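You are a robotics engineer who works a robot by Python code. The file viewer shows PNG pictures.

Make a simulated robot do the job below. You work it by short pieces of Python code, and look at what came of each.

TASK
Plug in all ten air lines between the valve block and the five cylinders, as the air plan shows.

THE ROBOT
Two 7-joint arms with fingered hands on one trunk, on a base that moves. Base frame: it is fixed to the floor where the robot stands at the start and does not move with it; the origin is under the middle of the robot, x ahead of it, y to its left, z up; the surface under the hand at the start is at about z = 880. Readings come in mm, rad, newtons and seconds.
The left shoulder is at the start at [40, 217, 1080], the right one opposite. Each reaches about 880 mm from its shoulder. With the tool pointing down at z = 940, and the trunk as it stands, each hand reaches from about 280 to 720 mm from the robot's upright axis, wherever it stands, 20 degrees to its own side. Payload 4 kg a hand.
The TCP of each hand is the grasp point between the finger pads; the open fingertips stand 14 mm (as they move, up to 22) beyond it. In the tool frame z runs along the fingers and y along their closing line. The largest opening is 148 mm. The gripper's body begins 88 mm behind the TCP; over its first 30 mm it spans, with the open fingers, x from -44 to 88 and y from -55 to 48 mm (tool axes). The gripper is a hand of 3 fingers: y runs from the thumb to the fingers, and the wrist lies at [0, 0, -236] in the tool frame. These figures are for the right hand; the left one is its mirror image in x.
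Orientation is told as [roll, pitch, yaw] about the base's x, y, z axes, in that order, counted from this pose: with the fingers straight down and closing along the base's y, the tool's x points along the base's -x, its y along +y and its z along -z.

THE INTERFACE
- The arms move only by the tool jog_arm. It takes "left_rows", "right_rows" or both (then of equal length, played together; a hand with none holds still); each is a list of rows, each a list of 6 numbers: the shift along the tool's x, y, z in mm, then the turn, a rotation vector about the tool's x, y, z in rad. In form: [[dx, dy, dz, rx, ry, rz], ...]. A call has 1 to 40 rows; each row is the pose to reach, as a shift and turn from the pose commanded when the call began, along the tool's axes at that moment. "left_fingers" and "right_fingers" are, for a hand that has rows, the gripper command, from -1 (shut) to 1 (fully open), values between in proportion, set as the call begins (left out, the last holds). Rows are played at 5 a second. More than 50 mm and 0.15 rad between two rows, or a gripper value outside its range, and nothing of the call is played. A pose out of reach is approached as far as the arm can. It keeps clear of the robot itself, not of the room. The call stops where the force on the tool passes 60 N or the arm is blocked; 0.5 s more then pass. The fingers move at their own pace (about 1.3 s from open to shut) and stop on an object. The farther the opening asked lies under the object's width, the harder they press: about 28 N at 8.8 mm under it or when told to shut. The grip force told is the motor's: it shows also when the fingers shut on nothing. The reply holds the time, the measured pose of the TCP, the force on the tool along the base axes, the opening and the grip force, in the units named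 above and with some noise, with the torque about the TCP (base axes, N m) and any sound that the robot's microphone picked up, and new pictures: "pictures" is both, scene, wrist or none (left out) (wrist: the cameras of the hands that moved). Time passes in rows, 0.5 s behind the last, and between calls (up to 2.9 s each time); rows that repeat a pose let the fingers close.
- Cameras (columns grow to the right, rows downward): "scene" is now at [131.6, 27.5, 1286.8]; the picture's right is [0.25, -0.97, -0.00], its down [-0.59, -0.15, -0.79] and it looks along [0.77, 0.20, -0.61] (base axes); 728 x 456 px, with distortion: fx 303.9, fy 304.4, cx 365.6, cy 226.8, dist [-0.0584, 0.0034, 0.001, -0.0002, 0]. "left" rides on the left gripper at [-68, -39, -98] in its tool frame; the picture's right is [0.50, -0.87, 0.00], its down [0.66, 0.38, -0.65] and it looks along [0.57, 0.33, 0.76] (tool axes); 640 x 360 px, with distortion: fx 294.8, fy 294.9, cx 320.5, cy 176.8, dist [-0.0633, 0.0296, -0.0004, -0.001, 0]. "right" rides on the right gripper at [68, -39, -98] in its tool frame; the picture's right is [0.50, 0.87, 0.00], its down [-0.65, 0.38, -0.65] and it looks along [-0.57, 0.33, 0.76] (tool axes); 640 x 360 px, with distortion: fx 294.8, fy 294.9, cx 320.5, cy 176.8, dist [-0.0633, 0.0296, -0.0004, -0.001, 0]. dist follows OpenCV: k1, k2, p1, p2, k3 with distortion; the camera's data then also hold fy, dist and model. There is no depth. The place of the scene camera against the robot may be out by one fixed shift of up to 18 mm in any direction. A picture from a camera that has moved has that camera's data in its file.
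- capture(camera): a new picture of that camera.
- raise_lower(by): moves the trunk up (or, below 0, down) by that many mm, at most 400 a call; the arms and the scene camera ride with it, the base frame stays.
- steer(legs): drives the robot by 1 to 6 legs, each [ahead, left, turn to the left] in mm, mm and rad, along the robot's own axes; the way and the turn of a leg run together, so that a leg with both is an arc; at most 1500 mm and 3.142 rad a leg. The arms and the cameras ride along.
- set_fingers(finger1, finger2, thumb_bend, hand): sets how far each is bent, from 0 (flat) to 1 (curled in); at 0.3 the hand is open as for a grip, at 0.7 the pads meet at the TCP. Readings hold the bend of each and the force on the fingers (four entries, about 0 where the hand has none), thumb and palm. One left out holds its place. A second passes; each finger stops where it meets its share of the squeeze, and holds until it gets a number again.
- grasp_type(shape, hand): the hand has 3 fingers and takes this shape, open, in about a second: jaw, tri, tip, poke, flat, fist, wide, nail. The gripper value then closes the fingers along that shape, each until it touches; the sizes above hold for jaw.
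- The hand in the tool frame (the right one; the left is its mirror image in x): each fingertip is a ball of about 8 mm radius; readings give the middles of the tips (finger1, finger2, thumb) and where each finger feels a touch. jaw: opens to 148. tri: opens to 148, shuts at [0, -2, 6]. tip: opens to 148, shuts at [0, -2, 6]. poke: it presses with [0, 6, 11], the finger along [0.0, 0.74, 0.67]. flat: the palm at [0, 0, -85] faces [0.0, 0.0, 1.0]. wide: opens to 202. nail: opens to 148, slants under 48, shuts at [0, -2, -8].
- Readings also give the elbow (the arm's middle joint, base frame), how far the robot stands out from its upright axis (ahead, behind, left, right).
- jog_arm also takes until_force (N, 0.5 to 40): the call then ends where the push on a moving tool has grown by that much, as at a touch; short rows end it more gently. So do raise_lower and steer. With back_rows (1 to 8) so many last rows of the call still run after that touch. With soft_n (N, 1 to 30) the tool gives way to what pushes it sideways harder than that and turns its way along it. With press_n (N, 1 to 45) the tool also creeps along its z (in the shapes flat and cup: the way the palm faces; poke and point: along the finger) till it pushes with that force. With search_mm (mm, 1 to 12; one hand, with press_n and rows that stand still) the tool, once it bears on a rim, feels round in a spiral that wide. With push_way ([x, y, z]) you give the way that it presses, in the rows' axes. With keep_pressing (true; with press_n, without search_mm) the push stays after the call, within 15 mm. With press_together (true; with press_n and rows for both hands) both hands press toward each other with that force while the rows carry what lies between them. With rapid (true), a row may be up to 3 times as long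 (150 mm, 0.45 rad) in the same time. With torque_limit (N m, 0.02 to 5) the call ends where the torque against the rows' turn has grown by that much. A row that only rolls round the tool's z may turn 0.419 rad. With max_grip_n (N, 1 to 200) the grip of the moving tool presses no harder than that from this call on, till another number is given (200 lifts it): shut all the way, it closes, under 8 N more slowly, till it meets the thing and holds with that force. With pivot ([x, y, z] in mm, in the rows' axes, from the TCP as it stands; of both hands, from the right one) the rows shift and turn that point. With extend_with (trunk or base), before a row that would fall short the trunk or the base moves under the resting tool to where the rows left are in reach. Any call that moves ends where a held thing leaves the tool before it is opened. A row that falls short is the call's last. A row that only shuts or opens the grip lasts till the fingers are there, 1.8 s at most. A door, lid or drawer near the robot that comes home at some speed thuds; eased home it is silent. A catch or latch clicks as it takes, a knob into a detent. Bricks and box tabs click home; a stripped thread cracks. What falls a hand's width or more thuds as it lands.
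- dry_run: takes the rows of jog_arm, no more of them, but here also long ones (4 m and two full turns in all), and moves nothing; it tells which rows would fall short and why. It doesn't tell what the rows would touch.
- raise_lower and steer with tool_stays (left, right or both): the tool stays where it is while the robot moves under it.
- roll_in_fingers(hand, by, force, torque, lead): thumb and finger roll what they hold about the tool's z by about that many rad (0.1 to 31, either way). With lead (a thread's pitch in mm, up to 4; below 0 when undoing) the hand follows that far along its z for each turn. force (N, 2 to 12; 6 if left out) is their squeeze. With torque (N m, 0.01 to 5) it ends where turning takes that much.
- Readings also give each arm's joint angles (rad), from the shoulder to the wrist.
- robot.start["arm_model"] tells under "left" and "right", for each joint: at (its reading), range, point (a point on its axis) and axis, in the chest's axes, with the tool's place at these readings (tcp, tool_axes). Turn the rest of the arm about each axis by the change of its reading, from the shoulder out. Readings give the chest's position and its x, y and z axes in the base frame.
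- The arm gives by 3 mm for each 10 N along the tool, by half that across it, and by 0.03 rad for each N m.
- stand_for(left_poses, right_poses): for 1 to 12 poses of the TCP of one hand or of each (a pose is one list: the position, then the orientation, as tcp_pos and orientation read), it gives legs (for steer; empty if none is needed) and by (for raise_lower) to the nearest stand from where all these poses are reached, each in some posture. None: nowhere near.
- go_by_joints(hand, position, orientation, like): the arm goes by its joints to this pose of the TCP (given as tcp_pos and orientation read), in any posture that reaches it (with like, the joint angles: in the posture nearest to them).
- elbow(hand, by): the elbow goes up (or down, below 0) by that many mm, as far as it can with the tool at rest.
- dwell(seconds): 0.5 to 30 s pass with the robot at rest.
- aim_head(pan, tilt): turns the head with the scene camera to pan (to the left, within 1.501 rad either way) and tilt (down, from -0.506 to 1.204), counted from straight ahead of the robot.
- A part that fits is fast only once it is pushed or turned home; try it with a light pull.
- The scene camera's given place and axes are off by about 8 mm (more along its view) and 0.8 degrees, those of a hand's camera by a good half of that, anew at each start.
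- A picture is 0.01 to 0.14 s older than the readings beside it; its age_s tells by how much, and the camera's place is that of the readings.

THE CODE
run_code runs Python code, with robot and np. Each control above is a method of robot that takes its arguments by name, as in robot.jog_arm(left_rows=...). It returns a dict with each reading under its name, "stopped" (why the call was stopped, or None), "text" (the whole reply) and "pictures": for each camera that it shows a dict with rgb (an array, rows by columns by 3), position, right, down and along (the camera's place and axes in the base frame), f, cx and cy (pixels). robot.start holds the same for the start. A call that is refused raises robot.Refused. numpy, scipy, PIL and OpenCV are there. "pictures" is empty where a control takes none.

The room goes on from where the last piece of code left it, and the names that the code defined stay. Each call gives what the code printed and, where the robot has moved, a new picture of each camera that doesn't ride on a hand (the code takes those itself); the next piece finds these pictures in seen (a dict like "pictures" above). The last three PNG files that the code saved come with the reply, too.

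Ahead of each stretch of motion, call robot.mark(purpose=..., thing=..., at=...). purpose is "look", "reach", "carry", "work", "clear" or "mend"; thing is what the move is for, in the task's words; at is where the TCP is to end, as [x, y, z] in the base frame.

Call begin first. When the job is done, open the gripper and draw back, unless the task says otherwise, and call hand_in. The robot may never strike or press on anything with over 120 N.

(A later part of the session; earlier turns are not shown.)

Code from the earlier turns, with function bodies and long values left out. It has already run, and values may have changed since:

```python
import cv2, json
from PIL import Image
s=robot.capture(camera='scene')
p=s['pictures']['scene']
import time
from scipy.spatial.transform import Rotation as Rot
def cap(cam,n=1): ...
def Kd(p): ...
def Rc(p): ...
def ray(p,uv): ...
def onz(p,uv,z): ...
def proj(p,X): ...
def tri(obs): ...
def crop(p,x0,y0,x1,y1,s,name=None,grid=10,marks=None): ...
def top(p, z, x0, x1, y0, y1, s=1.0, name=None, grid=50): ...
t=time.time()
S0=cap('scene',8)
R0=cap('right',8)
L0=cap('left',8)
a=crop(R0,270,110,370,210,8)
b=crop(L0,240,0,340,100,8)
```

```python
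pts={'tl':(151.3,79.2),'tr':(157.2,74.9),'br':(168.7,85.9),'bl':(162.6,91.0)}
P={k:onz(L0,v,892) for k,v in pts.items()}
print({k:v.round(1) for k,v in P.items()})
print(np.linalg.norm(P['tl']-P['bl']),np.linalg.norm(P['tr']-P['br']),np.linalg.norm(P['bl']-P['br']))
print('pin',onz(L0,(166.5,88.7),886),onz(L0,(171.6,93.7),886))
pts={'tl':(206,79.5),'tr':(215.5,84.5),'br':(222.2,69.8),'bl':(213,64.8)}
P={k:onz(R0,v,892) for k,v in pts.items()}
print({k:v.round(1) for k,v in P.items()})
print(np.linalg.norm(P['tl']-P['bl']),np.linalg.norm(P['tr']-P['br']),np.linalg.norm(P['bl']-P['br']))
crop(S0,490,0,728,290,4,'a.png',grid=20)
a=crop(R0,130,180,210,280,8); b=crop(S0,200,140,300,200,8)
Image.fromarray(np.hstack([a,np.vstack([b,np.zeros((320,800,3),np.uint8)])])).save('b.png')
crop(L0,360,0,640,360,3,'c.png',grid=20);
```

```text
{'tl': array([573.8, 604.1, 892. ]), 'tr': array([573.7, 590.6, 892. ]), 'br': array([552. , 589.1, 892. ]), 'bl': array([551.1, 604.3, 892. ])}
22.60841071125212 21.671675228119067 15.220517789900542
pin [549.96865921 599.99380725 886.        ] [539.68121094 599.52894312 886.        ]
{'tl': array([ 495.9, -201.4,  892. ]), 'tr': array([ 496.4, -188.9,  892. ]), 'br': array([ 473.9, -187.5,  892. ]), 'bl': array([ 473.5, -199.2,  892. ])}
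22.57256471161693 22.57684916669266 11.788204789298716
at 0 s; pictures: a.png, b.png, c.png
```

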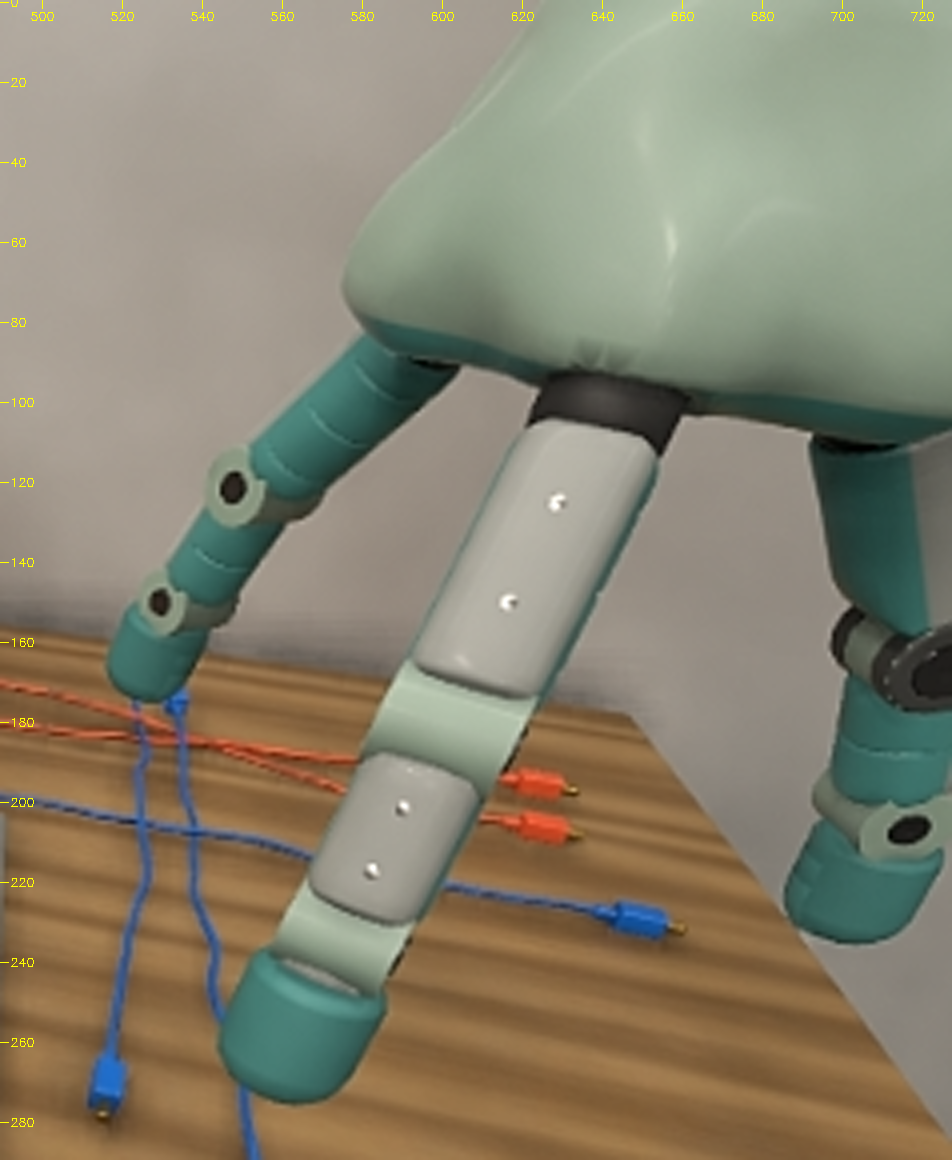

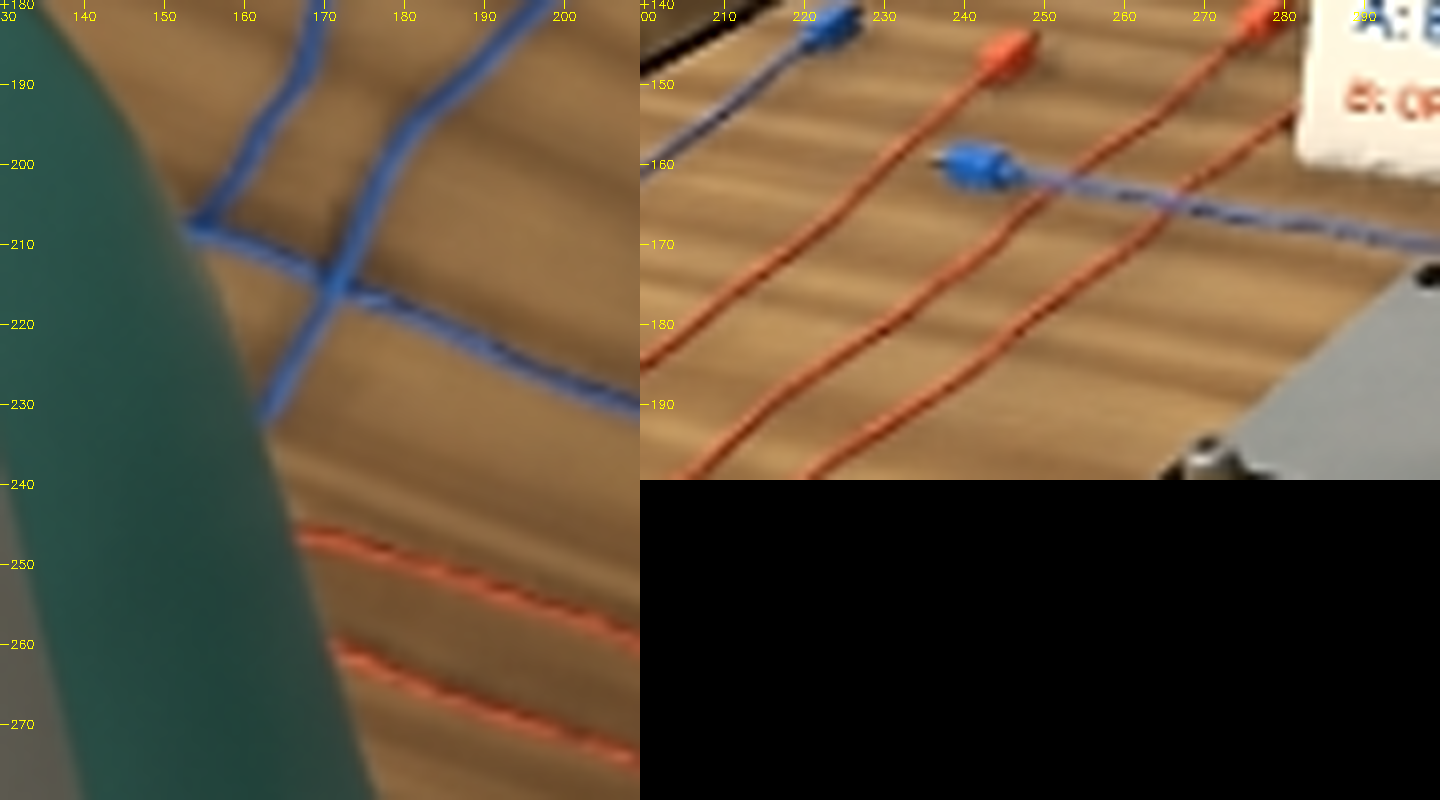

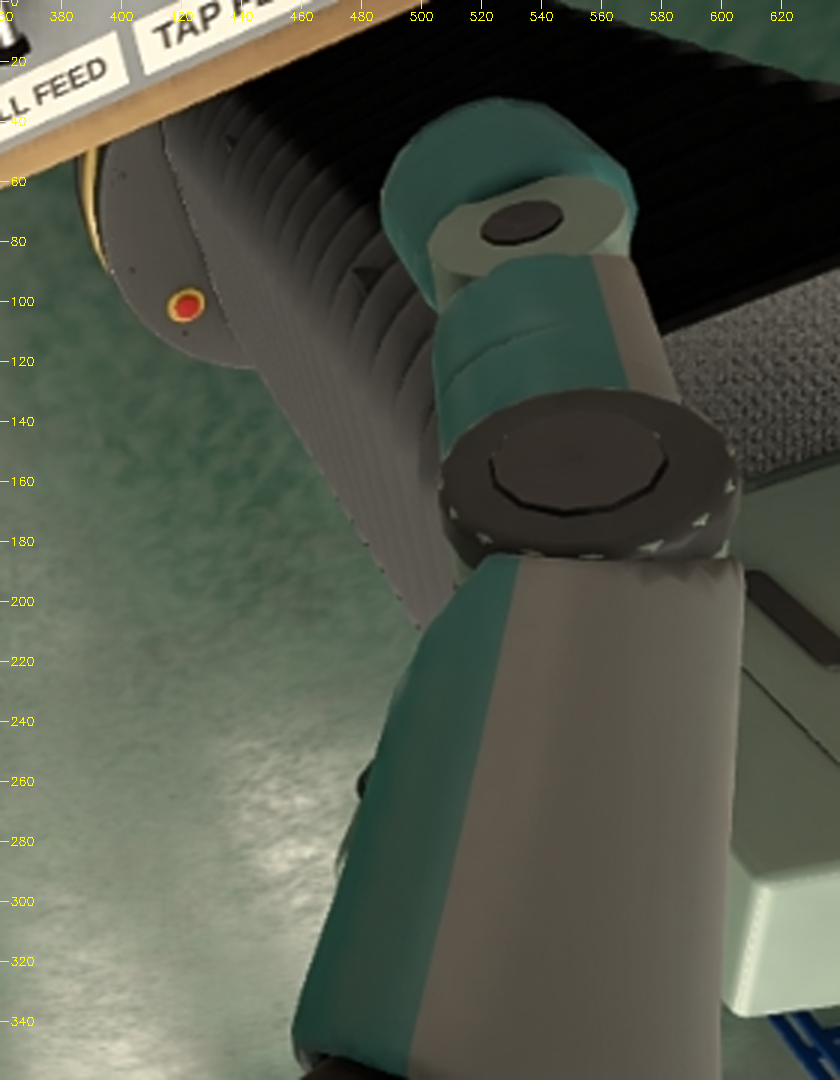

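```python
R0T=np.array([[-1,0,0],[0,1,0],[0,0,-1.]])
def ori2R(o): return Rot.from_euler('xyz',o).as_matrix()@R0T
def R2ori(R): return Rot.from_matrix(R@R0T.T).as_euler('xyz')
st=robot.start
def tool(s,h): return np.array(s[h+'_tcp_pos'],float),ori2R(s[h+'_orientation'])
for h,p in (('right',R0),('left',L0)):
    t,R=tool(st,h)
    print(h,R.T@(p['position']-t)); print((R.T@Rc(p)).T.round(4))
t,R=tool(st,'right')
def onplane(p,uv,P0,n):
    v=ray(p,uv)[0]; o=p['position']; return o+v*((P0-o)@n)/(v@n)
# finger1 of right hand is on the picture's right
e=np.array([0.866,0.5,0]); n=np.array([0.5,-0.866,0])
for nm,uv in (('pip',(599,135)),('dip',(563.5,57))):
    for off in (8,10):
        X=R.T@(onplane(R0,uv,t+R@(n*off),R@n)-t); print(nm,off,X@e,X[2])
e=np.array([0,-1,0]); n=np.array([1.,0,0])
for nm,uv in (('pip',(93,136)),('dip',(111,59))):
    for off in (8,10):
        X=R.T@(onplane(R0,uv,t+R@(n*off),R@n)-t); print(nm,off,X@e,X[2])
AM=st['arm_model']
class Arm:
    def __init__(s,h):
        m=AM[h]; s.h=h; s.q0=np.array(m['at']); s.lim=np.array(m['range']); s.P=np.array(m['point'],float); s.A=np.array(m['axis'],float); s.A/=np.linalg.norm(s.A,axis=1,keepdims=True)
        s.t=np.array(m['tcp'],float); s.R=np.array(m['tool_axes'],float).T
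        s.K=[np.array([[0,-a[2],a[1]],[a[2],0,-a[0]],[-a[1],a[0],0]]) for a in s.A]; s.K2=[k@k for k in s.K]
    def fk(s,q):
        R=np.eye(3); t=np.zeros(3); Ps=np.zeros((7,3)); As=np.zeros((7,3))
        for i in range(7):
            Ps[i]=R@s.P[i]+t; As[i]=R@s.A[i]
            d=q[i]-s.q0[i]; Ri=np.eye(3)+np.sin(d)*s.K[i]+(1-np.cos(d))*s.K2[i]
            t=t+R@(s.P[i]-Ri@s.P[i]); R=R@Ri
        return R@s.t+t,R@s.R,Ps,As
ARM={h:Arm(h) for h in ('left','right')}
for h in ARM:
    print(h); t,R,Ps,As=ARM[h].fk(np.zeros(7)); print(t.round(1),R.round(2)); print(Ps.round(1)); print(As.round(3))
```

```text
right [ 68.85562821 -39.86868009 -97.66248416]
[[ 5.025e-01  8.646e-01  2.000e-04]
 [-6.540e-01  3.802e-01 -6.540e-01]
 [-5.655e-01  3.285e-01  7.565e-01]]
left [-69.63846519 -38.43038076 -99.9       ]
[[ 4.996e-01 -8.663e-01 -3.000e-04]
 [ 6.549e-01  3.778e-01 -6.545e-01]
 [ 5.671e-01  3.268e-01  7.561e-01]]
pip 8 76.57154665568339 -43.46911069737111
pip 10 75.36161713329057 -45.24719236736377
dip 8 88.51839544085539 -9.914487658182196
dip 10 86.91649045205949 -12.79349470626194
pip 8 68.55711030182604 -38.32601781933508
pip 10 67.614274575402 -40.27609106942624
dip 8 81.95673516669358 -3.7226155972232364
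dip 10 80.57352522148672 -6.80991816339365
left
[  38.9  216.7 -877.8] [[ 0.  1.  0.]
 [ 1. -0.  0.]
 [ 0.  0. -1.]]
[[  35.3  146.     1. ]
 [  35.3  216.1    1. ]
 [  35.7  216.2 -108.6]
 [  66.9  216.3 -364.1]
 [  37.2  216.4 -453.1]
 [  38.   216.5 -642.1]
 [  38.2  216.5 -697.1]]
[[ 0.    -1.    -0.   ]
 [ 1.     0.     0.004]
 [-0.004 -0.     1.   ]
 [ 0.    -1.    -0.   ]
 [-0.004 -0.     1.   ]
 [-0.002 -0.866  0.5  ]
 [-0.004 -0.     1.   ]]
right
[  39.1 -216.6 -877.9] [[-0.  1.  0.]
 [ 1.  0.  0.]
 [ 0.  0. -1.]]
[[  35.3 -146.8    0.9]
 [  35.3 -217.     0.9]
 [  35.8 -216.9 -108.7]
 [  66.9 -216.8 -364.3]
 [  37.3 -216.8 -453.3]
 [  38.1 -216.7 -642.2]
 [  38.4 -216.6 -697.2]]
[[ 0.    -1.    -0.   ]
 [-1.    -0.    -0.004]
 [ 0.004  0.    -1.   ]
 [ 0.    -1.    -0.   ]
 [ 0.004  0.    -1.   ]
 [ 0.002 -0.866 -0.501]
 [ 0.004  0.    -1.   ]]
at 0 s; pictures: none, as the robot has not moved
```

```python
def blob(p,uv,r=2.5,dark=True):
    g=p['rgbf'].mean(2); u,v=uv
    for it in range(4):
        x0,y0=int(round(u))-5,int(round(v))-5
        Y,X=np.mgrid[y0:y0+11,x0:x0+11]; w=g[y0:y0+11,x0:x0+11]
        m=np.clip(r+0.5-np.hypot(X-u,Y-v),0,1)
        vals=w[m>0]; thr=(vals.min()+vals.max())/2
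        ww=np.clip((thr-w) if dark else (w-thr),0,None)*m
        u,v=(ww*X).sum()/ww.sum(),(ww*Y).sum()/ww.sum()
    return np.array([u,v])
def b2(x,y): return (200+x/5-0.4,150+y/5-0.4)
So={'c1r':b2(357,233),'c1f':b2(241,331),'c2r':b2(605,215),'c2f':b2(458,379),'c3r':b2(803,275),'c3f':b2(700,430),'c4r':b2(1020,370),'c4f':b2(969,488),'c5r':b2(1297,389),'c5f':b2(1268,549),
 'bFL':b2(120,461),'bFR':b2(1392,780),'bBL':b2(494,122),'bBR':b2(1431,273),
 'v1A':b2(601,82),'v1B':b2(663,90),'v2A':b2(727,99),'v2B':b2(792,109),'v3A':b2(859,119),'v3B':b2(928,129),'v4A':b2(999,140),'v4B':b2(1072,151),'v5A':b2(1147,163),'v5B':b2(1223,175)}
Ro={'c5f':(331,159.7),'c5r':(295,199.6),'c4f':(387,190.5),'c4r':(356.5,216.5),'c3f':(433.5,216.5),'c3r':(388,248),'c2f':(472,237.5),'c2r':(417.5,269),'c1f':(505,254.5),'c1r':(469,274),'bFR':(313.3,99.7),'bBR':(222.7,225.2),'v5B':(277.5,258),'v5A':(294,264),'v4B':(310,270),'v2B':(366,289.5),'v2A':(378,293.5),'v1B':(389.5,297.5),'v1A':(400.5,301.5),'v3A':(353,285)}
Lo={'c1f':(277,26.3),'bFL':(262.4,55.6)}
for k in So:
    if k[0]!='v': So[k]=blob(S0,So[k],3.5 if k[0]=='b' else 1.6)
for k in Ro: Ro[k]=blob(R0,Ro[k],4.5 if k[0]=='b' else 2.0)
crop(S0,200,150,500,340,5,'a.png',grid=20,marks=list(So.values()))
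crop(R0,200,80,540,320,4,'b.png',grid=20,marks=list(Ro.values()));
for k in So:
    ob=[(S0,So[k])]+([(R0,Ro[k])] if k in Ro else [])+([(L0,Lo[k])] if k in Lo else [])
    if len(ob)>1: X,e=tri(ob); print(k,X.round(1),e)
```

```text
c1r [592.1 344.  957.3] [array([0.7, 3.5]), array([0.7, 3.9])]
c1f [537.9 378.8 936.4] [array([-3.6,  4.2]), array([-5. ,  5.4]), array([3.5, 2.2])]
c2r [631.3 249.7 953.6] [array([0.9, 4.2]), array([0.7, 4.9])]
c2f [507.9 257.1 961.9] [array([0.7, 3. ]), array([0.5, 3.4])]
c3r [601.6 157.2 960.3] [array([0.6, 2.9]), array([0.3, 3.5])]
c3f [502.6 165.5 960.3] [array([0.9, 3.5]), array([0.5, 4. ])]
c4r [563.1  66.5 958.9] [array([0.9, 3.4]), array([0.4, 4.1])]
c4f [496.9  72.2 958.8] [array([1.2, 3.8]), array([0.5, 4.6])]
c5r [574.9 -30.2 959.4] [array([1.1, 3.4]), array([0.4, 4.4])]
c5f [489.8 -23.  959.1] [array([1.7, 4. ]), array([0.7, 5.1])]
bFL [515.3 431.2 887. ] [array([-2.1, -0.2]), array([ 1.1, -2.6])]
bFR [451.2 -70.6 909.9] [array([2.3, 3.8]), array([1. , 5.1])]
bBR [739.4 -95.  914. ] [array([0.8, 2.8]), array([0.2, 3.6])]
v1A [729.7 289.4 962.2] [array([0.5, 3.2]), array([0.4, 3.8])]
v1B [725.5 257.1 963.7] [array([0.6, 3.4]), array([0.4, 4. ])]
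v2A [723.  225.4 964. ] [array([0.6, 3.5]), array([0.4, 4.2])]
v2B [722.2 195.2 967.6] [array([0.2, 1.7]), array([0.1, 2.1])]
v3A [716.1 163.  970.7] [array([0.2, 1.4]), array([0. , 1.7])]
v4B [714.5  68.6 968.7] [array([0.2, 1.4]), array([-0. ,  1.7])]
v5A [710.7  35.6 966.8] [array([0.4, 2.5]), array([0. , 3.2])]
v5B [710.1   3.7 966.1] [array([0.4, 2.4]), array([0. , 3.1])]
at 0 s; pictures: a.png, b.png
```

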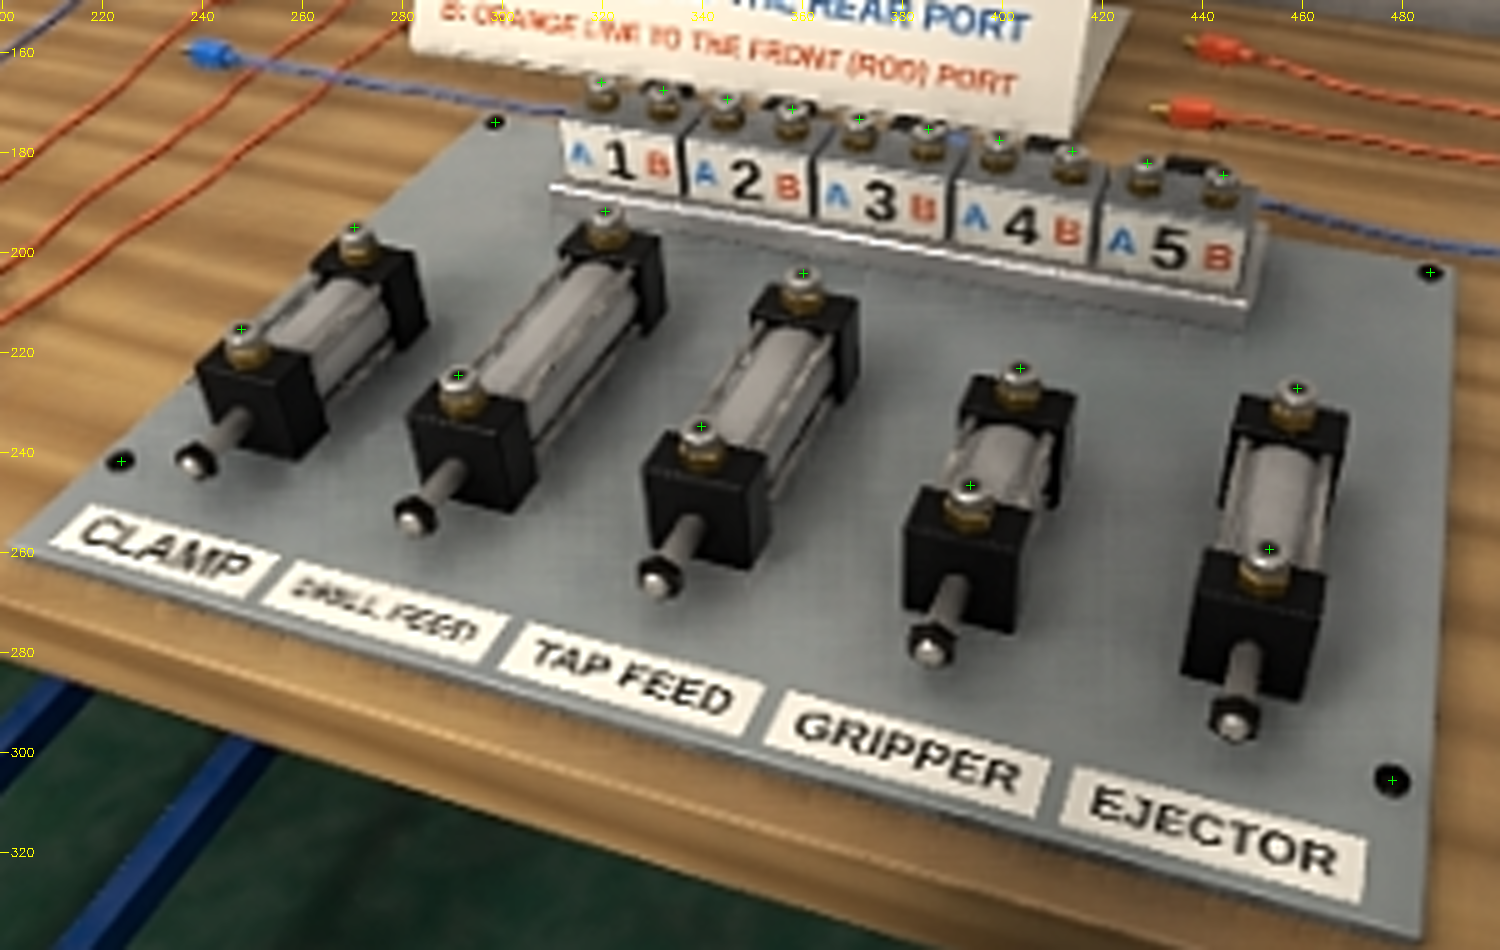

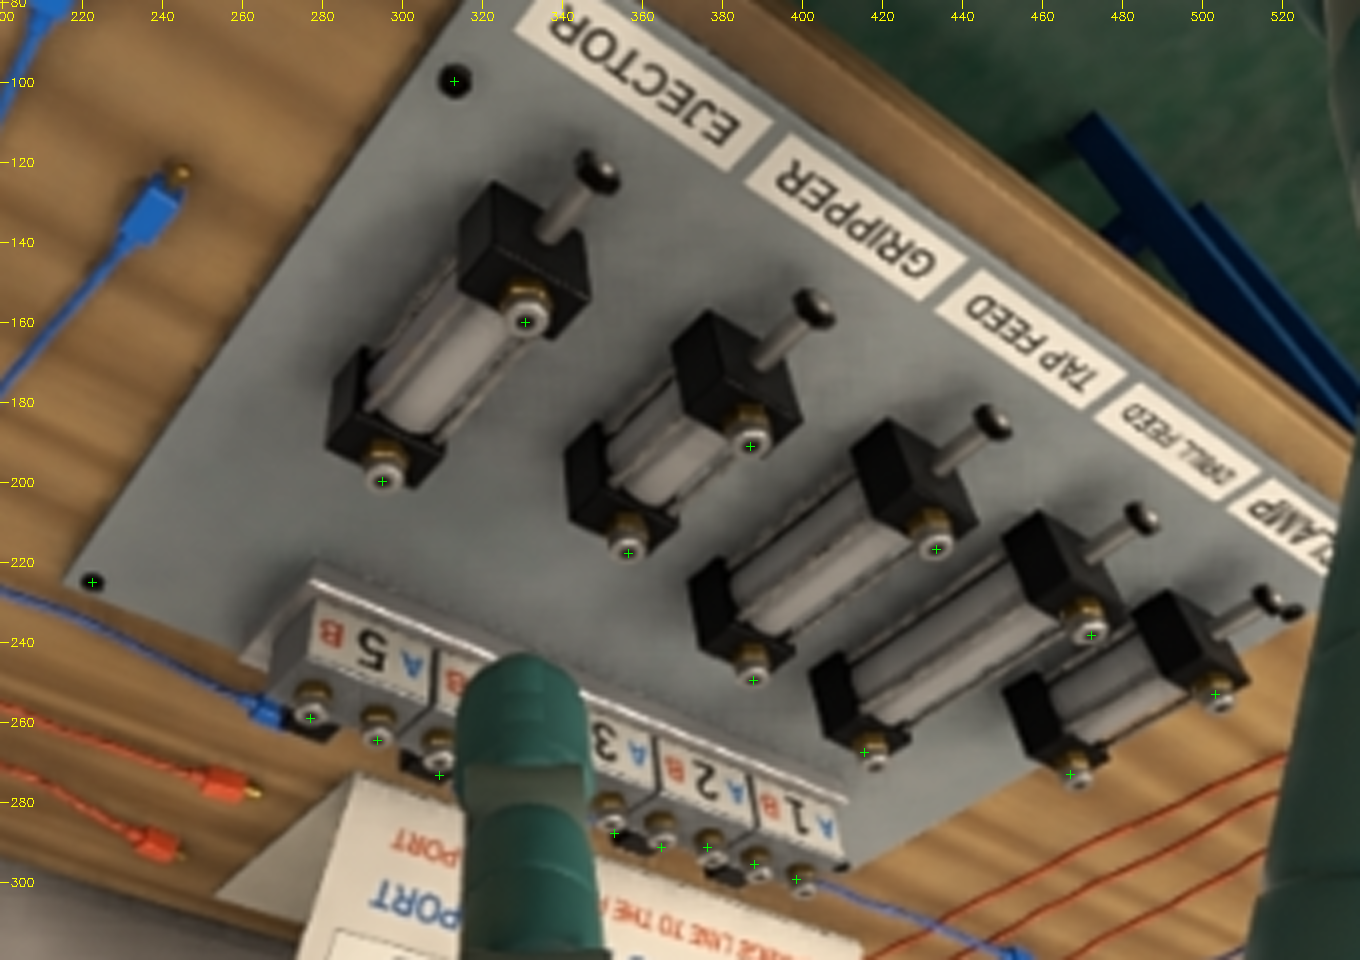

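```python
for i in range(3):
    for c in ('left','right'):
        r=robot.capture(camera=c); q=r['pictures'][c]; print(c,q['position'],q['along'],q['right'])
print(r['text'], r['taken'])
print(robot.dry_run(right_rows=[[0,0,10,0,0,0]]))
a=crop(S0,140,0,300,85,6,grid=10); b=crop(R0,290,230,450,320,6,grid=10)
Image.fromarray(np.vstack([a,b])).save('a.png')
```

```text
left [ 597.2  287.3 1330.1] [-0.5667  0.3274 -0.756 ] [-5.004e-01 -8.658e-01  3.000e-04]
right [ 298.1 -150.5 1248. ] [ 0.5643  0.3279 -0.7576] [-5.016e-01  8.651e-01  8.000e-04]
left [ 597.2  287.3 1330.1] [-0.5667  0.3274 -0.756 ] [-5.004e-01 -8.658e-01  3.000e-04]
right [ 298.1 -150.5 1248. ] [ 0.5643  0.3279 -0.7576] [-5.016e-01  8.651e-01  8.000e-04]
left [ 597.2  287.3 1330.1] [-0.5667  0.3274 -0.756 ] [-5.004e-01 -8.658e-01  3.000e-04]
right [ 298.1 -150.5 1248. ] [ 0.5643  0.3279 -0.7576] [-5.016e-01  8.651e-01  8.000e-04]
taken 
{'stopped': None, 'text': 'every row is in reach\nright fingertips at the last pose, as now bent (base frame): [[294.0, -70.0, 1136.0], [436.0, -70.0, 1136.0], [365.0, -193.0, 1136.0]]', 'every row is in reach': '', 'right fingertips at the last pose, as now bent (base frame)': [[294.0, -70.0, 1136.0], [436.0, -70.0, 1136.0], [365.0, -193.0, 1136.0]], 'pictures': {}}
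at 0 s; pictures: scene, a.png
```

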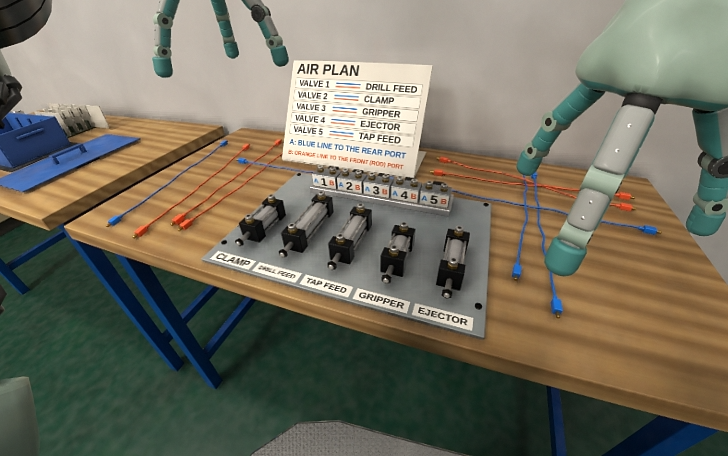

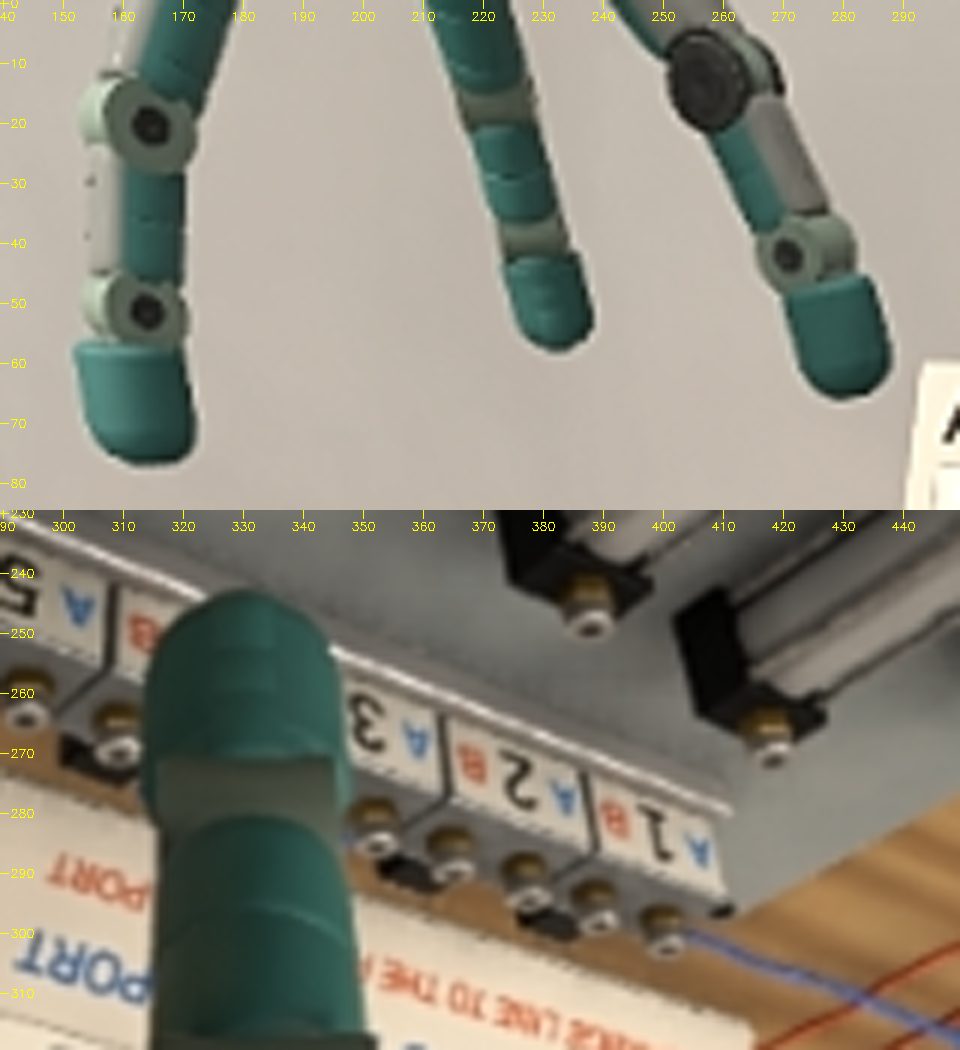

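```python
from scipy.optimize import least_squares
for d,c in ((S0,'scene'),(R0,'right'),(L0,'left')): d['cam']=c
CAL={c:np.zeros(6) for c in ('scene','left','right')}
def cor(p,x=None):
    # mount correction in the camera's own axes
    if 'raw' in p: p=p['raw']
    if x is None: x=CAL[p['cam']]
    R=Rc(p); q=dict(p); q['raw']=p
    q['position']=p['position']+R@x[:3]; R2=R@Rot.from_rotvec(x[3:]).as_matrix()
    q['right'],q['down'],q['along']=R2.T
    return q
Ro.update({'c2r':(418.2,269),'c1f':(505,254.5),'c1r':(469,273.8),'v3A':(352,284.2),'v2B':(365,288.8),'v2A':(377.7,293.8),'v1B':(389.3,297.3),'v1A':(400.5,301.2),'v4B':(309.4,269),'v5A':(293.6,263.7),'v5B':(277,258),'bFL':(522,232.3)})
OBS=[(S0,k,np.array(v),0.5) for k,v in So.items()]+[(R0,k,np.array(v),0.5) for k,v in Ro.items()]+[(L0,k,np.array(v),0.5) for k,v in Lo.items()]
OBS+=[(S0,'pL8',np.array((556.5,316.0)),1.0),(R0,'pL8',np.array((221,60.5)),1.0),(S0,'pL7',np.array((515.3,278.2)),1.0),(R0,'pL7',np.array((244.7,122.7)),1.0)]
tl,Rl=tool(st,'left'); tr,Rr=tool(st,'right')
FIX=[(S0,tl+Rl@np.array([71,41,6.]),(232.3,51.5)),(S0,tl+Rl@np.array([-71,41,6.]),(164,68)),(S0,tl+Rl@np.array([0,-82,6.]),(279.5,58.5)),
     (S0,tr+Rr@np.array([71,41,6.]),(563,260)),(S0,tr+Rr@np.array([-71,41,6.]),(526,166)),(S0,tr+Rr@np.array([0,-82,6.]),(705,222))]
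for p,X,uv in FIX: print(proj(p,X).round(1),uv)
```

```text
[162.   68.8] (232.3, 51.5)
[230.3  51.3] (164, 68)
[279.4  59.9] (279.5, 58.5)
[570.7 273.7] (563, 260)
[532.4 174.9] (526, 166)
[704.4 236.4] (705, 222)
at 0 s; pictures: none, as the robot has not moved
```

```python
FIX[0]=(S0,FIX[0][1],(164,68)); FIX[1]=(S0,FIX[1][1],(232.3,51.5))
names=sorted({o[1] for o in OBS})
X0={k:onz(S0,[o[2] for o in OBS if o[1]==k and o[0] is S0][0],{'c':945,'v':950,'b':888,'p':886}[k[0]]) for k in names}
VN=['v%d%s'%(i,s) for i in range(1,6) for s in 'AB']; CN=['c%d%s'%(i,s) for i in range(1,6) for s in 'fr']
def res(x):
    cal={c:x[6*i:6*i+6] for i,c in enumerate(('scene','left','right'))}
    X={k:x[18+3*i:21+3*i] for i,k in enumerate(names)}
    C={id(p):cor(p,cal[p['cam']]) for p in (S0,R0,L0)}
    r=[(proj(C[id(p)],X[k])-uv)/s for p,k,uv,s in OBS]
    r+=[(proj(C[id(p)],Xf)-uv)/2.0 for p,Xf,uv in FIX]
    r+=[cal['scene']/np.array([10,10,12,.012,.012,.012])]+[cal[c]/np.array([2.5,2.5,3.5,.006,.006,.006]) for c in ('left','right')]
    for grp,s in ((VN,0.2),(CN,0.2),(['bFL','bFR','bBL','bBR'],0.3),(['pL7','pL8'],0.5)):
        z=np.array([X[k][2] for k in grp]); r.append((z-z.mean())/s)
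    r.append([(X['pL8'][2]-886)/5])
    V=np.array([X[k][:2] for k in VN]); r.append((V[2:]-2*V[1:-1]+V[:-2])[:,0]/0.3)
    return np.concatenate(r)
x0=np.r_[np.zeros(18),np.concatenate([X0[k] for k in names])]
sol=least_squares(res,x0,loss='soft_l1',x_scale=np.r_[np.tile([1,1,1,.002,.002,.002],3),np.ones(len(x0)-18)])
print(sol.cost)
for i,c in enumerate(('scene','left','right')): CAL[c]=sol.x[6*i:6*i+6]; print(c,CAL[c].round(4))
PT={k:sol.x[18+3*i:21+3*i] for i,k in enumerate(names)}
for k in names: print(k,PT[k].round(1))
print(np.abs(res(sol.x)).max())
top(cor(S0),886,350,1150,-600,900,1.0,'a.png');
```

```text
16.455779372755956
scene [ 5.2665e+00  7.7538e+00 -5.2070e+00  4.0000e-04 -1.4100e-02  9.8000e-03]
left [ 1.9246e+00  4.6370e-01  1.4480e+00 -8.0000e-04  3.9000e-03  2.0000e-03]
right [-5.1031  0.7902  5.1026 -0.0115 -0.0057  0.0099]
bBL [819.4 404.  885.1]
bBR [778.7 -98.6 885.1]
bFL [509.6 432.5 885.1]
bFR [466.1 -71.3 885.1]
c1f [539.4 377.7 939.4]
c1r [619.2 370.2 939.4]
c2f [532.5 279.3 939.4]
c2r [655.4 266.3 939.4]
c3f [523.8 178.8 939.4]
c3r [629.4 169.8 939.4]
c4f [514.8  78.3 939.4]
c4r [585.   72.2 939.4]
c5f [505.8 -22.2 939.4]
c5r [596.2 -30.  939.4]
pL7 [ 545.  -138.7  882.8]
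pL8 [ 475.4 -194.5  882.8]
v1A [765.2 311.5 946. ]
v1B [762.4 277.7 946. ]
v2A [759.6 244.1 946. ]
v2B [756.7 209.6 946. ]
v3A [753.8 175.5 946. ]
v3B [751.  141.8 946. ]
v4A [748.2 107.7 946. ]
v4B [745.3  73.4 946. ]
v5A [742.5  39.1 946. ]
v5B [739.8   5.  946. ]
2.3203201239654163
at 0 s; pictures: a.png
```

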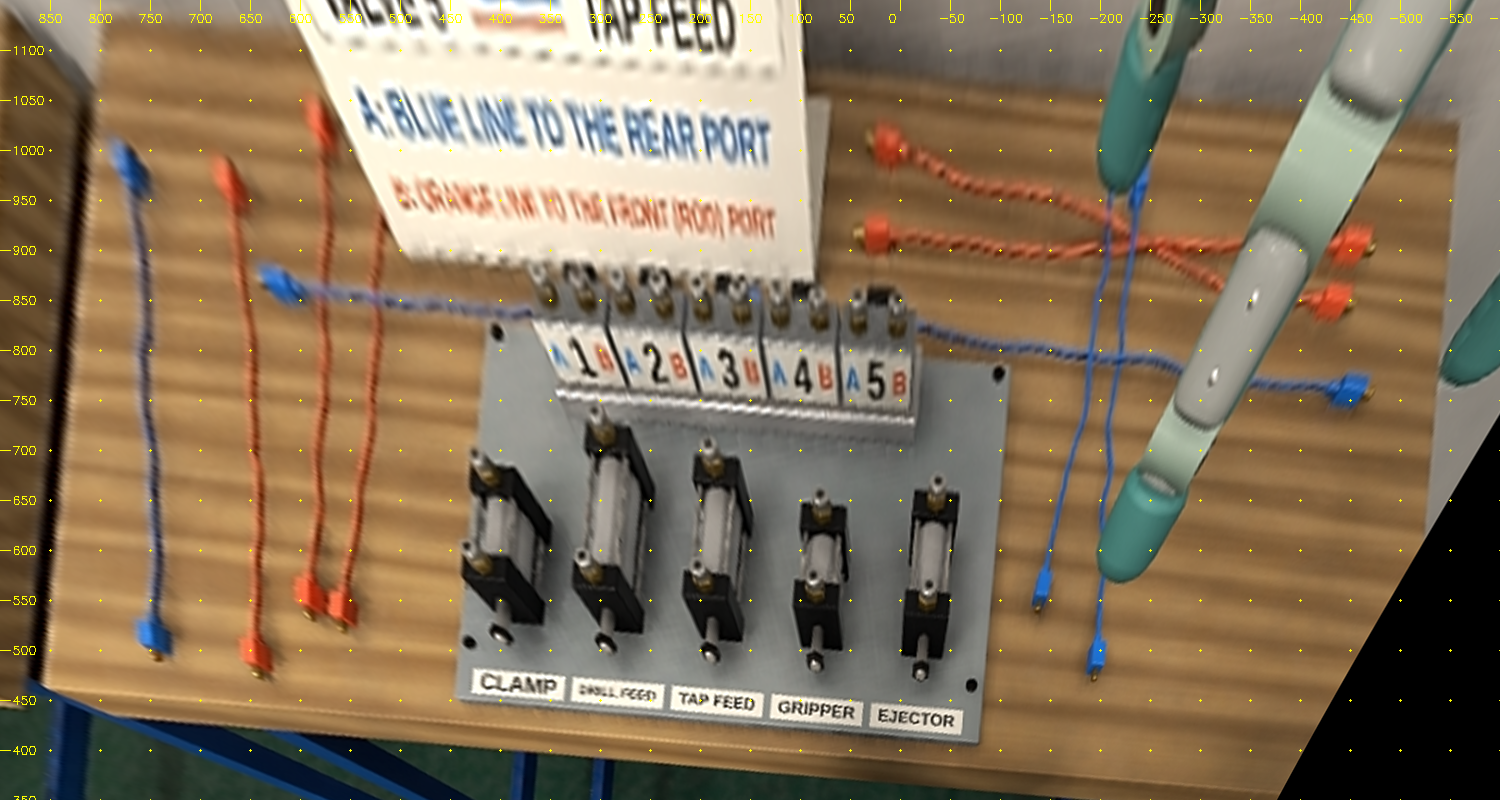

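```python
Lc=cor(L0); Sc=cor(S0)
for uv in [(540,2),(640,27),(445,122),(500,210),(580,110),(640,88),(590,160),(640,150),(412,40),(435,110),(386,60),(400,100)]:
    v=ray(Lc,uv)[0]; o=Lc['position']; h=v[:2]/np.linalg.norm(v[:2]); d=o[0]*h[1]-o[1]*h[0]; s=-(o[:2]@h)
    print(uv,'perp',round(d),'z at closest',round(o[2]+v[2]/np.linalg.norm(v[:2])*s),'z at r=150',round(o[2]+v[2]/np.linalg.norm(v[:2])*(s-150)))
for uv in [(252,455),(297,422),(340,421),(455,455)]:
    print(uv,[onz(Sc,uv,z).round(0)[:2] for z in (1150,1100,1050,1000)])
def ik(arm,t,R,q,iters=60,w=200.):
    q=q.copy(); lo,hi=arm.lim[:,0]+0.04,arm.lim[:,1]-0.04
    for it in range(iters):
        tt,RR,Ps,As=arm.fk(q)
        e=np.r_[t-tt,w*Rot.from_matrix(R@RR.T).as_rotvec()]
        n=np.linalg.norm(e)
        if n<0.3: return q,n
        J=np.vstack([np.cross(As,tt-Ps).T,w*As.T])
        if n>100: e*=100/n
        act=np.ones(7,bool)
        for k in range(3):
            Ja=J*act; dq=Ja.T@np.linalg.solve(Ja@Ja.T+(20+n*0.5)*np.eye(6),e)
            bad=((q<=lo+1e-6)&(dq<0))|((q>=hi-1e-6)&(dq>0))
            if not bad.any(): break
            act&=~bad
        m=np.abs(dq).max()
        if m>0.5: dq*=0.5/m
        q=np.clip(q+dq,lo,hi)
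    return q,n
for h in ARM:
    t,R,Ps,As=ARM[h].fk(ARM[h].q0); print(h,Ps[5]-t,np.linalg.norm(Ps[5]-Ps[3]),np.linalg.norm(Ps[3]-Ps[1]))
```

```text
(540, 2) perp -231 z at closest 438 z at r=150 654
(640, 27) perp -240 z at closest 746 z at r=150 888
(445, 122) perp 177 z at closest 497 z at r=150 694
(500, 210) perp 177 z at closest 885 z at r=150 990
(580, 110) perp -78 z at closest 755 z at r=150 887
(640, 88) perp -159 z at closest 821 z at r=150 940
(590, 160) perp -19 z at closest 868 z at r=150 973
(640, 150) perp -80 z at closest 910 z at r=150 1006
(412, 40) perp 98 z at closest -255 z at r=150 109
(435, 110) perp 183 z at closest 411 z at r=150 628
(386, 60) perp 253 z at closest -146 z at r=150 217
(400, 100) perp 274 z at closest 286 z at r=150 546
(252, 455) [array([147.,  73.]), array([155.,  92.]), array([164., 112.]), array([172., 131.])]
(297, 422) [array([162.,  61.]), array([176.,  76.]), array([190.,  91.]), array([204., 106.])]
(340, 421) [array([167.,  44.]), array([183.,  53.]), array([199.,  62.]), array([214.,  71.])]
(455, 455) [array([166.,  -1.]), array([181.,  -9.]), array([197., -17.]), array([212., -25.])]
left [ -1.9   0.  235.7] 279.4635933355184 366.4407455510372
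right [ -1.8   0.  235.7] 279.3910700076149 366.5095633131556
at 0 s; pictures: none, as the robot has not moved
```

```python
def rotv(a,q):
    q=np.asarray(q,float); K=np.array([[0,-a[2],a[1]],[a[2],0,-a[0]],[-a[1],a[0],0]])
    return np.eye(3)+np.sin(q)[...,None,None]*K+(1-np.cos(q))[...,None,None]*(K@K)
def ang_about(a,u,v):
    up=u-(u@a)[...,None]*a; vp=v-(v@a)[...,None]*a
    return np.arctan2(np.cross(up,vp)@a,(up*vp).sum(-1))
def dec3(R,a1,a2,a3,sg):
    # R = rot(a1,q1) rot(a2,q2) rot(a3,q3)
    v=R@a3; c=v@a1
    A=a1@a3-(a1@a2)*(a2@a3); B=a1@np.cross(a2,a3); C=c-(a1@a2)*(a2@a3)
    r=np.hypot(A,B); ok=np.abs(C/r)<=1
    q2=np.arctan2(B,A)+sg*np.arccos(np.clip(C/r,-1,1))
    R2=rotv(a2,q2); q1=ang_about(a1,R2@a3,v)
    R3=np.swapaxes(rotv(a1,q1)@R2,-1,-2)@R
    e=np.cross(a3,a2); e/=np.linalg.norm(e)
    q3=ang_about(a3,np.broadcast_to(e,v.shape),R3@e)
    w=lambda q:(q+np.pi)%(2*np.pi)-np.pi
    return np.stack([w(q1),w(q2),w(q3)],-1),ok
Z0={h:ARM[h].fk(np.zeros(7)) for h in ARM}
def ikall(h,t,R,n=72):
    t0,R0_,P,A=Z0[h]; S,E,W0=P[1],P[3],P[5]
    Rw=R@R0_.T; W=t+Rw@(W0-t0); d=W-S; D=np.linalg.norm(d)
    qs=np.linspace(0.02,2.52,251); Wq=E+rotv(A[3],qs)@(W0-E); Ds=np.linalg.norm(Wq-S,axis=1)
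    i0=Ds.argmax()
    if D>Ds[i0] or D<Ds[-1]: return np.zeros((0,7)),np.zeros((0,3)),D
    q4=np.interp(-D,-Ds[i0:],qs[i0:]); R4=rotv(A[3],q4); w=E+R4@(W0-E)-S
    Ra=Rot.align_vectors([d/D],[w/np.linalg.norm(w)])[0].as_matrix()
    Rs=rotv(d/D,np.arange(n)*2*np.pi/n)@Ra
    El=S+Rs@(E-S); Rr=np.swapaxes(Rs@R4,-1,-2)@Rw
    out=[];el=[]; lim=ARM[h].lim
    for s1 in (1,-1):
        qa,ok1=dec3(Rs,A[0],A[1],A[2],s1)
        for s2 in (1,-1):
            qb,ok2=dec3(Rr,A[4],A[5],A[6],s2)
            q=np.c_[qa,np.full(n,q4),qb]
            ok=ok1&ok2&(q>lim[:,0]).all(1)&(q<lim[:,1]).all(1)
            out.append(q[ok]); el.append(El[ok])
    return np.vstack(out),np.vstack(el),D
for h in ARM:
    q,el,D=ikall(h,ARM[h].t,ARM[h].R,360); i=np.abs(q-ARM[h].q0).sum(1).argmin(); print(q[i].round(2),ARM[h].q0.round(2),D)
Zv=np.array([0,0,1.])
def unit(v): v=np.array(v,float); return v/np.linalg.norm(v)
def Rz(a): return rotv(Zv,a)
def frame(h,z,u,third='thumb'):
    y=-u; R=np.c_[np.cross(y,z),y,z]
    if third!='thumb':
        # finger1 takes the thumb's part
        R=R@Rz(-2*np.pi/3 if h=='right' else 2*np.pi/3)
    return R
def pickR(h,paz,T=55,third='thumb'):
    p=np.array([np.cos(np.radians(paz)),np.sin(np.radians(paz)),0]); T=np.radians(T)
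    return frame(h,p*np.sin(T)-Zv*np.cos(T),p*np.cos(T)+Zv*np.sin(T),third)
def insR(h,waz,a=35,third='thumb'):
    w=np.array([np.cos(np.radians(waz)),np.sin(np.radians(waz)),0]); a=np.radians(a)
    return frame(h,-Zv*np.cos(a)-w*np.sin(a),-Zv*np.sin(a)+w*np.cos(a),third)
def chest(b):
    Rb=Rz(b[2]); return np.array([b[0],b[1],0])+Rb@np.array([4.5,0,1080.8+b[3]]),Rb@rotv(np.array([0,1.,0]),0.0043)
def best(h,t,R,b,sg=None):
    c,Rb=chest(b); q,el,D=ikall(h,Rb.T@(t-c),Rb.T@R)
    if len(q)==0: return -1,None,D
    lim=ARM[h].lim; m=np.minimum(q-lim[:,0],lim[:,1]-q).min(1)
    elz=el[:,2]+c[2]; ely=el[:,1]*(1 if h=='left' else -1)
    m=np.where((elz>1010)&(ely>150),m,-1)
    if sg is not None: m=np.where(np.sign(q[:,5])==sg,m,-1)
    i=m.argmax(); return m[i],q[i],D
print(pickR('right',0,55,'f1')@unit([71,41,0]),pickR('left',0,55,'f1')@unit([-71,41,0]))
for b in [(130,0,-0.084,0),(130,0,-0.084,150),(130,-100,-0.084,150),(160,-150,0,150)]:
    print('base',b)
    for nm,c,az in [('L7n',(563,-141),172),('L8n',(492,-196),177),('L6r',(760,-445),-93),('L9l',(913,22),87),('L9r',(905,-450),-92),('L10r',(848,-430),-95),('L8f',(965,-238),-5)]:
        o=[]
        for third in ('thumb','f1'):
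            m,q,D=best('right',np.r_[c,895],pickR('right',az,55,third),b); o.append((round(m,2),None if m<0 else q.round(1).tolist()))
        print(nm,round(D),o)
```

```text
[ 2.46  0.37 -2.4   0.66 -1.86  2.63 -2.56] [ 2.46  0.38 -2.39  0.66 -1.87  2.64 -2.56] 628.6368132521943
[ 2.17  0.49 -1.33  1.77 -1.89  2.49  2.07] [ 2.16  0.49 -1.32  1.78 -1.9   2.5   2.07] 457.6654841440311
[ 5.73576434e-01 -8.58853978e-05  8.19152041e-01] [5.73576434e-01 8.58853978e-05 8.19152041e-01]
base (130, 0, -0.084, 0)
L7n 607 [(np.float64(0.27), [1.7, 0.1, -2.2, 0.9, -2.5, -2.6, 1.7]), (np.float64(0.27), [1.7, 0.1, -2.2, 0.9, -1.5, 2.6, 0.6])]
L8n 536 [(np.float64(0.1), [1.6, 0.5, -1.7, 1.4, -2.8, -2.7, 2.2]), (np.float64(0.48), [1.8, 0.4, -2.1, 1.4, -1.5, 2.4, 1.0])]
L6r 622 [(np.float64(0.65), [1.6, 0.3, -1.9, 0.7, 1.7, -2.2, -0.4]), (np.float64(0.55), [1.5, 0.3, -1.7, 0.7, 1.6, -2.3, -2.5])]
L9l 755 [(-1, None), (-1, None)]
L9r 763 [(-1, None), (-1, None)]
L10r 715 [(-1, None), (-1, None)]
L8f 623 [(np.float64(0.63), [1.5, 0.2, -1.6, 0.7, 1.1, -0.8, -2.1]), (np.float64(0.63), [1.5, 0.2, -1.6, 0.7, 1.1, -0.8, 2.1])]
base (130, 0, -0.084, 150)
L7n 638 [(np.float64(0.31), [1.4, 0.0, -2.3, 0.5, -1.6, 2.6, 2.6]), (np.float64(0.31), [1.4, 0.0, -2.3, 0.5, -1.6, 2.6, 0.5])]
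L8n 570 [(np.float64(0.13), [1.2, 0.4, -1.5, 1.2, -2.4, 2.7, 2.8]), (np.float64(0.57), [1.4, 0.4, -2.0, 1.2, -1.7, 2.2, 0.9])]
L6r 651 [(-1, None), (-1, None)]
L9l 779 [(-1, None), (-1, None)]
L9r 787 [(-1, None), (-1, None)]
L10r 741 [(-1, None), (-1, None)]
L8f 653 [(-1, None), (-1, None)]
base (130, -100, -0.084, 150)
L7n 653 [(-1, None), (-1, None)]
L8n 581 [(np.float64(0.05), [1.1, 0.2, -1.4, 1.1, -2.5, 2.8, 2.9]), (np.float64(0.57), [1.4, 0.2, -1.9, 1.1, -1.7, 2.2, 1.1])]
L6r 654 [(-1, None), (-1, None)]
L9l 792 [(-1, None), (-1, None)]
L9r 789 [(-1, None), (-1, None)]
L10r 746 [(-1, None), (-1, None)]
L8f 660 [(-1, None), (-1, None)]
base (160, -150, 0, 150)
L7n 622 [(np.float64(0.14), [1.5, -0.1, -2.4, 0.7, -2.7, -2.1, 1.4]), (np.float64(0.39), [1.2, -0.0, -1.6, 0.7, -2.0, 2.5, 1.0])]
L8n 549 [(np.float64(0.23), [1.3, 0.2, -1.8, 1.3, -1.6, 2.0, -2.8]), (np.float64(0.66), [1.2, 0.3, -1.6, 1.3, -1.8, 2.2, 1.4])]
L6r 616 [(np.float64(0.53), [1.4, 0.1, -2.0, 0.8, 1.9, -2.3, 0.1]), (np.float64(0.53), [1.4, 0.1, -2.0, 0.8, 1.9, -2.3, -2.0])]
L9l 757 [(-1, None), (-1, None)]
L9r 748 [(-1, None), (-1, None)]
L10r 707 [(-1, None), (-1, None)]
L8f 624 [(np.float64(0.47), [1.2, 0.1, -1.5, 0.7, 0.6, -0.9, -1.6]), (np.float64(0.47), [1.2, 0.1, -1.5, 0.7, 0.6, -0.9, 2.5])]
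at 0 s; pictures: none, as the robot has not moved
```

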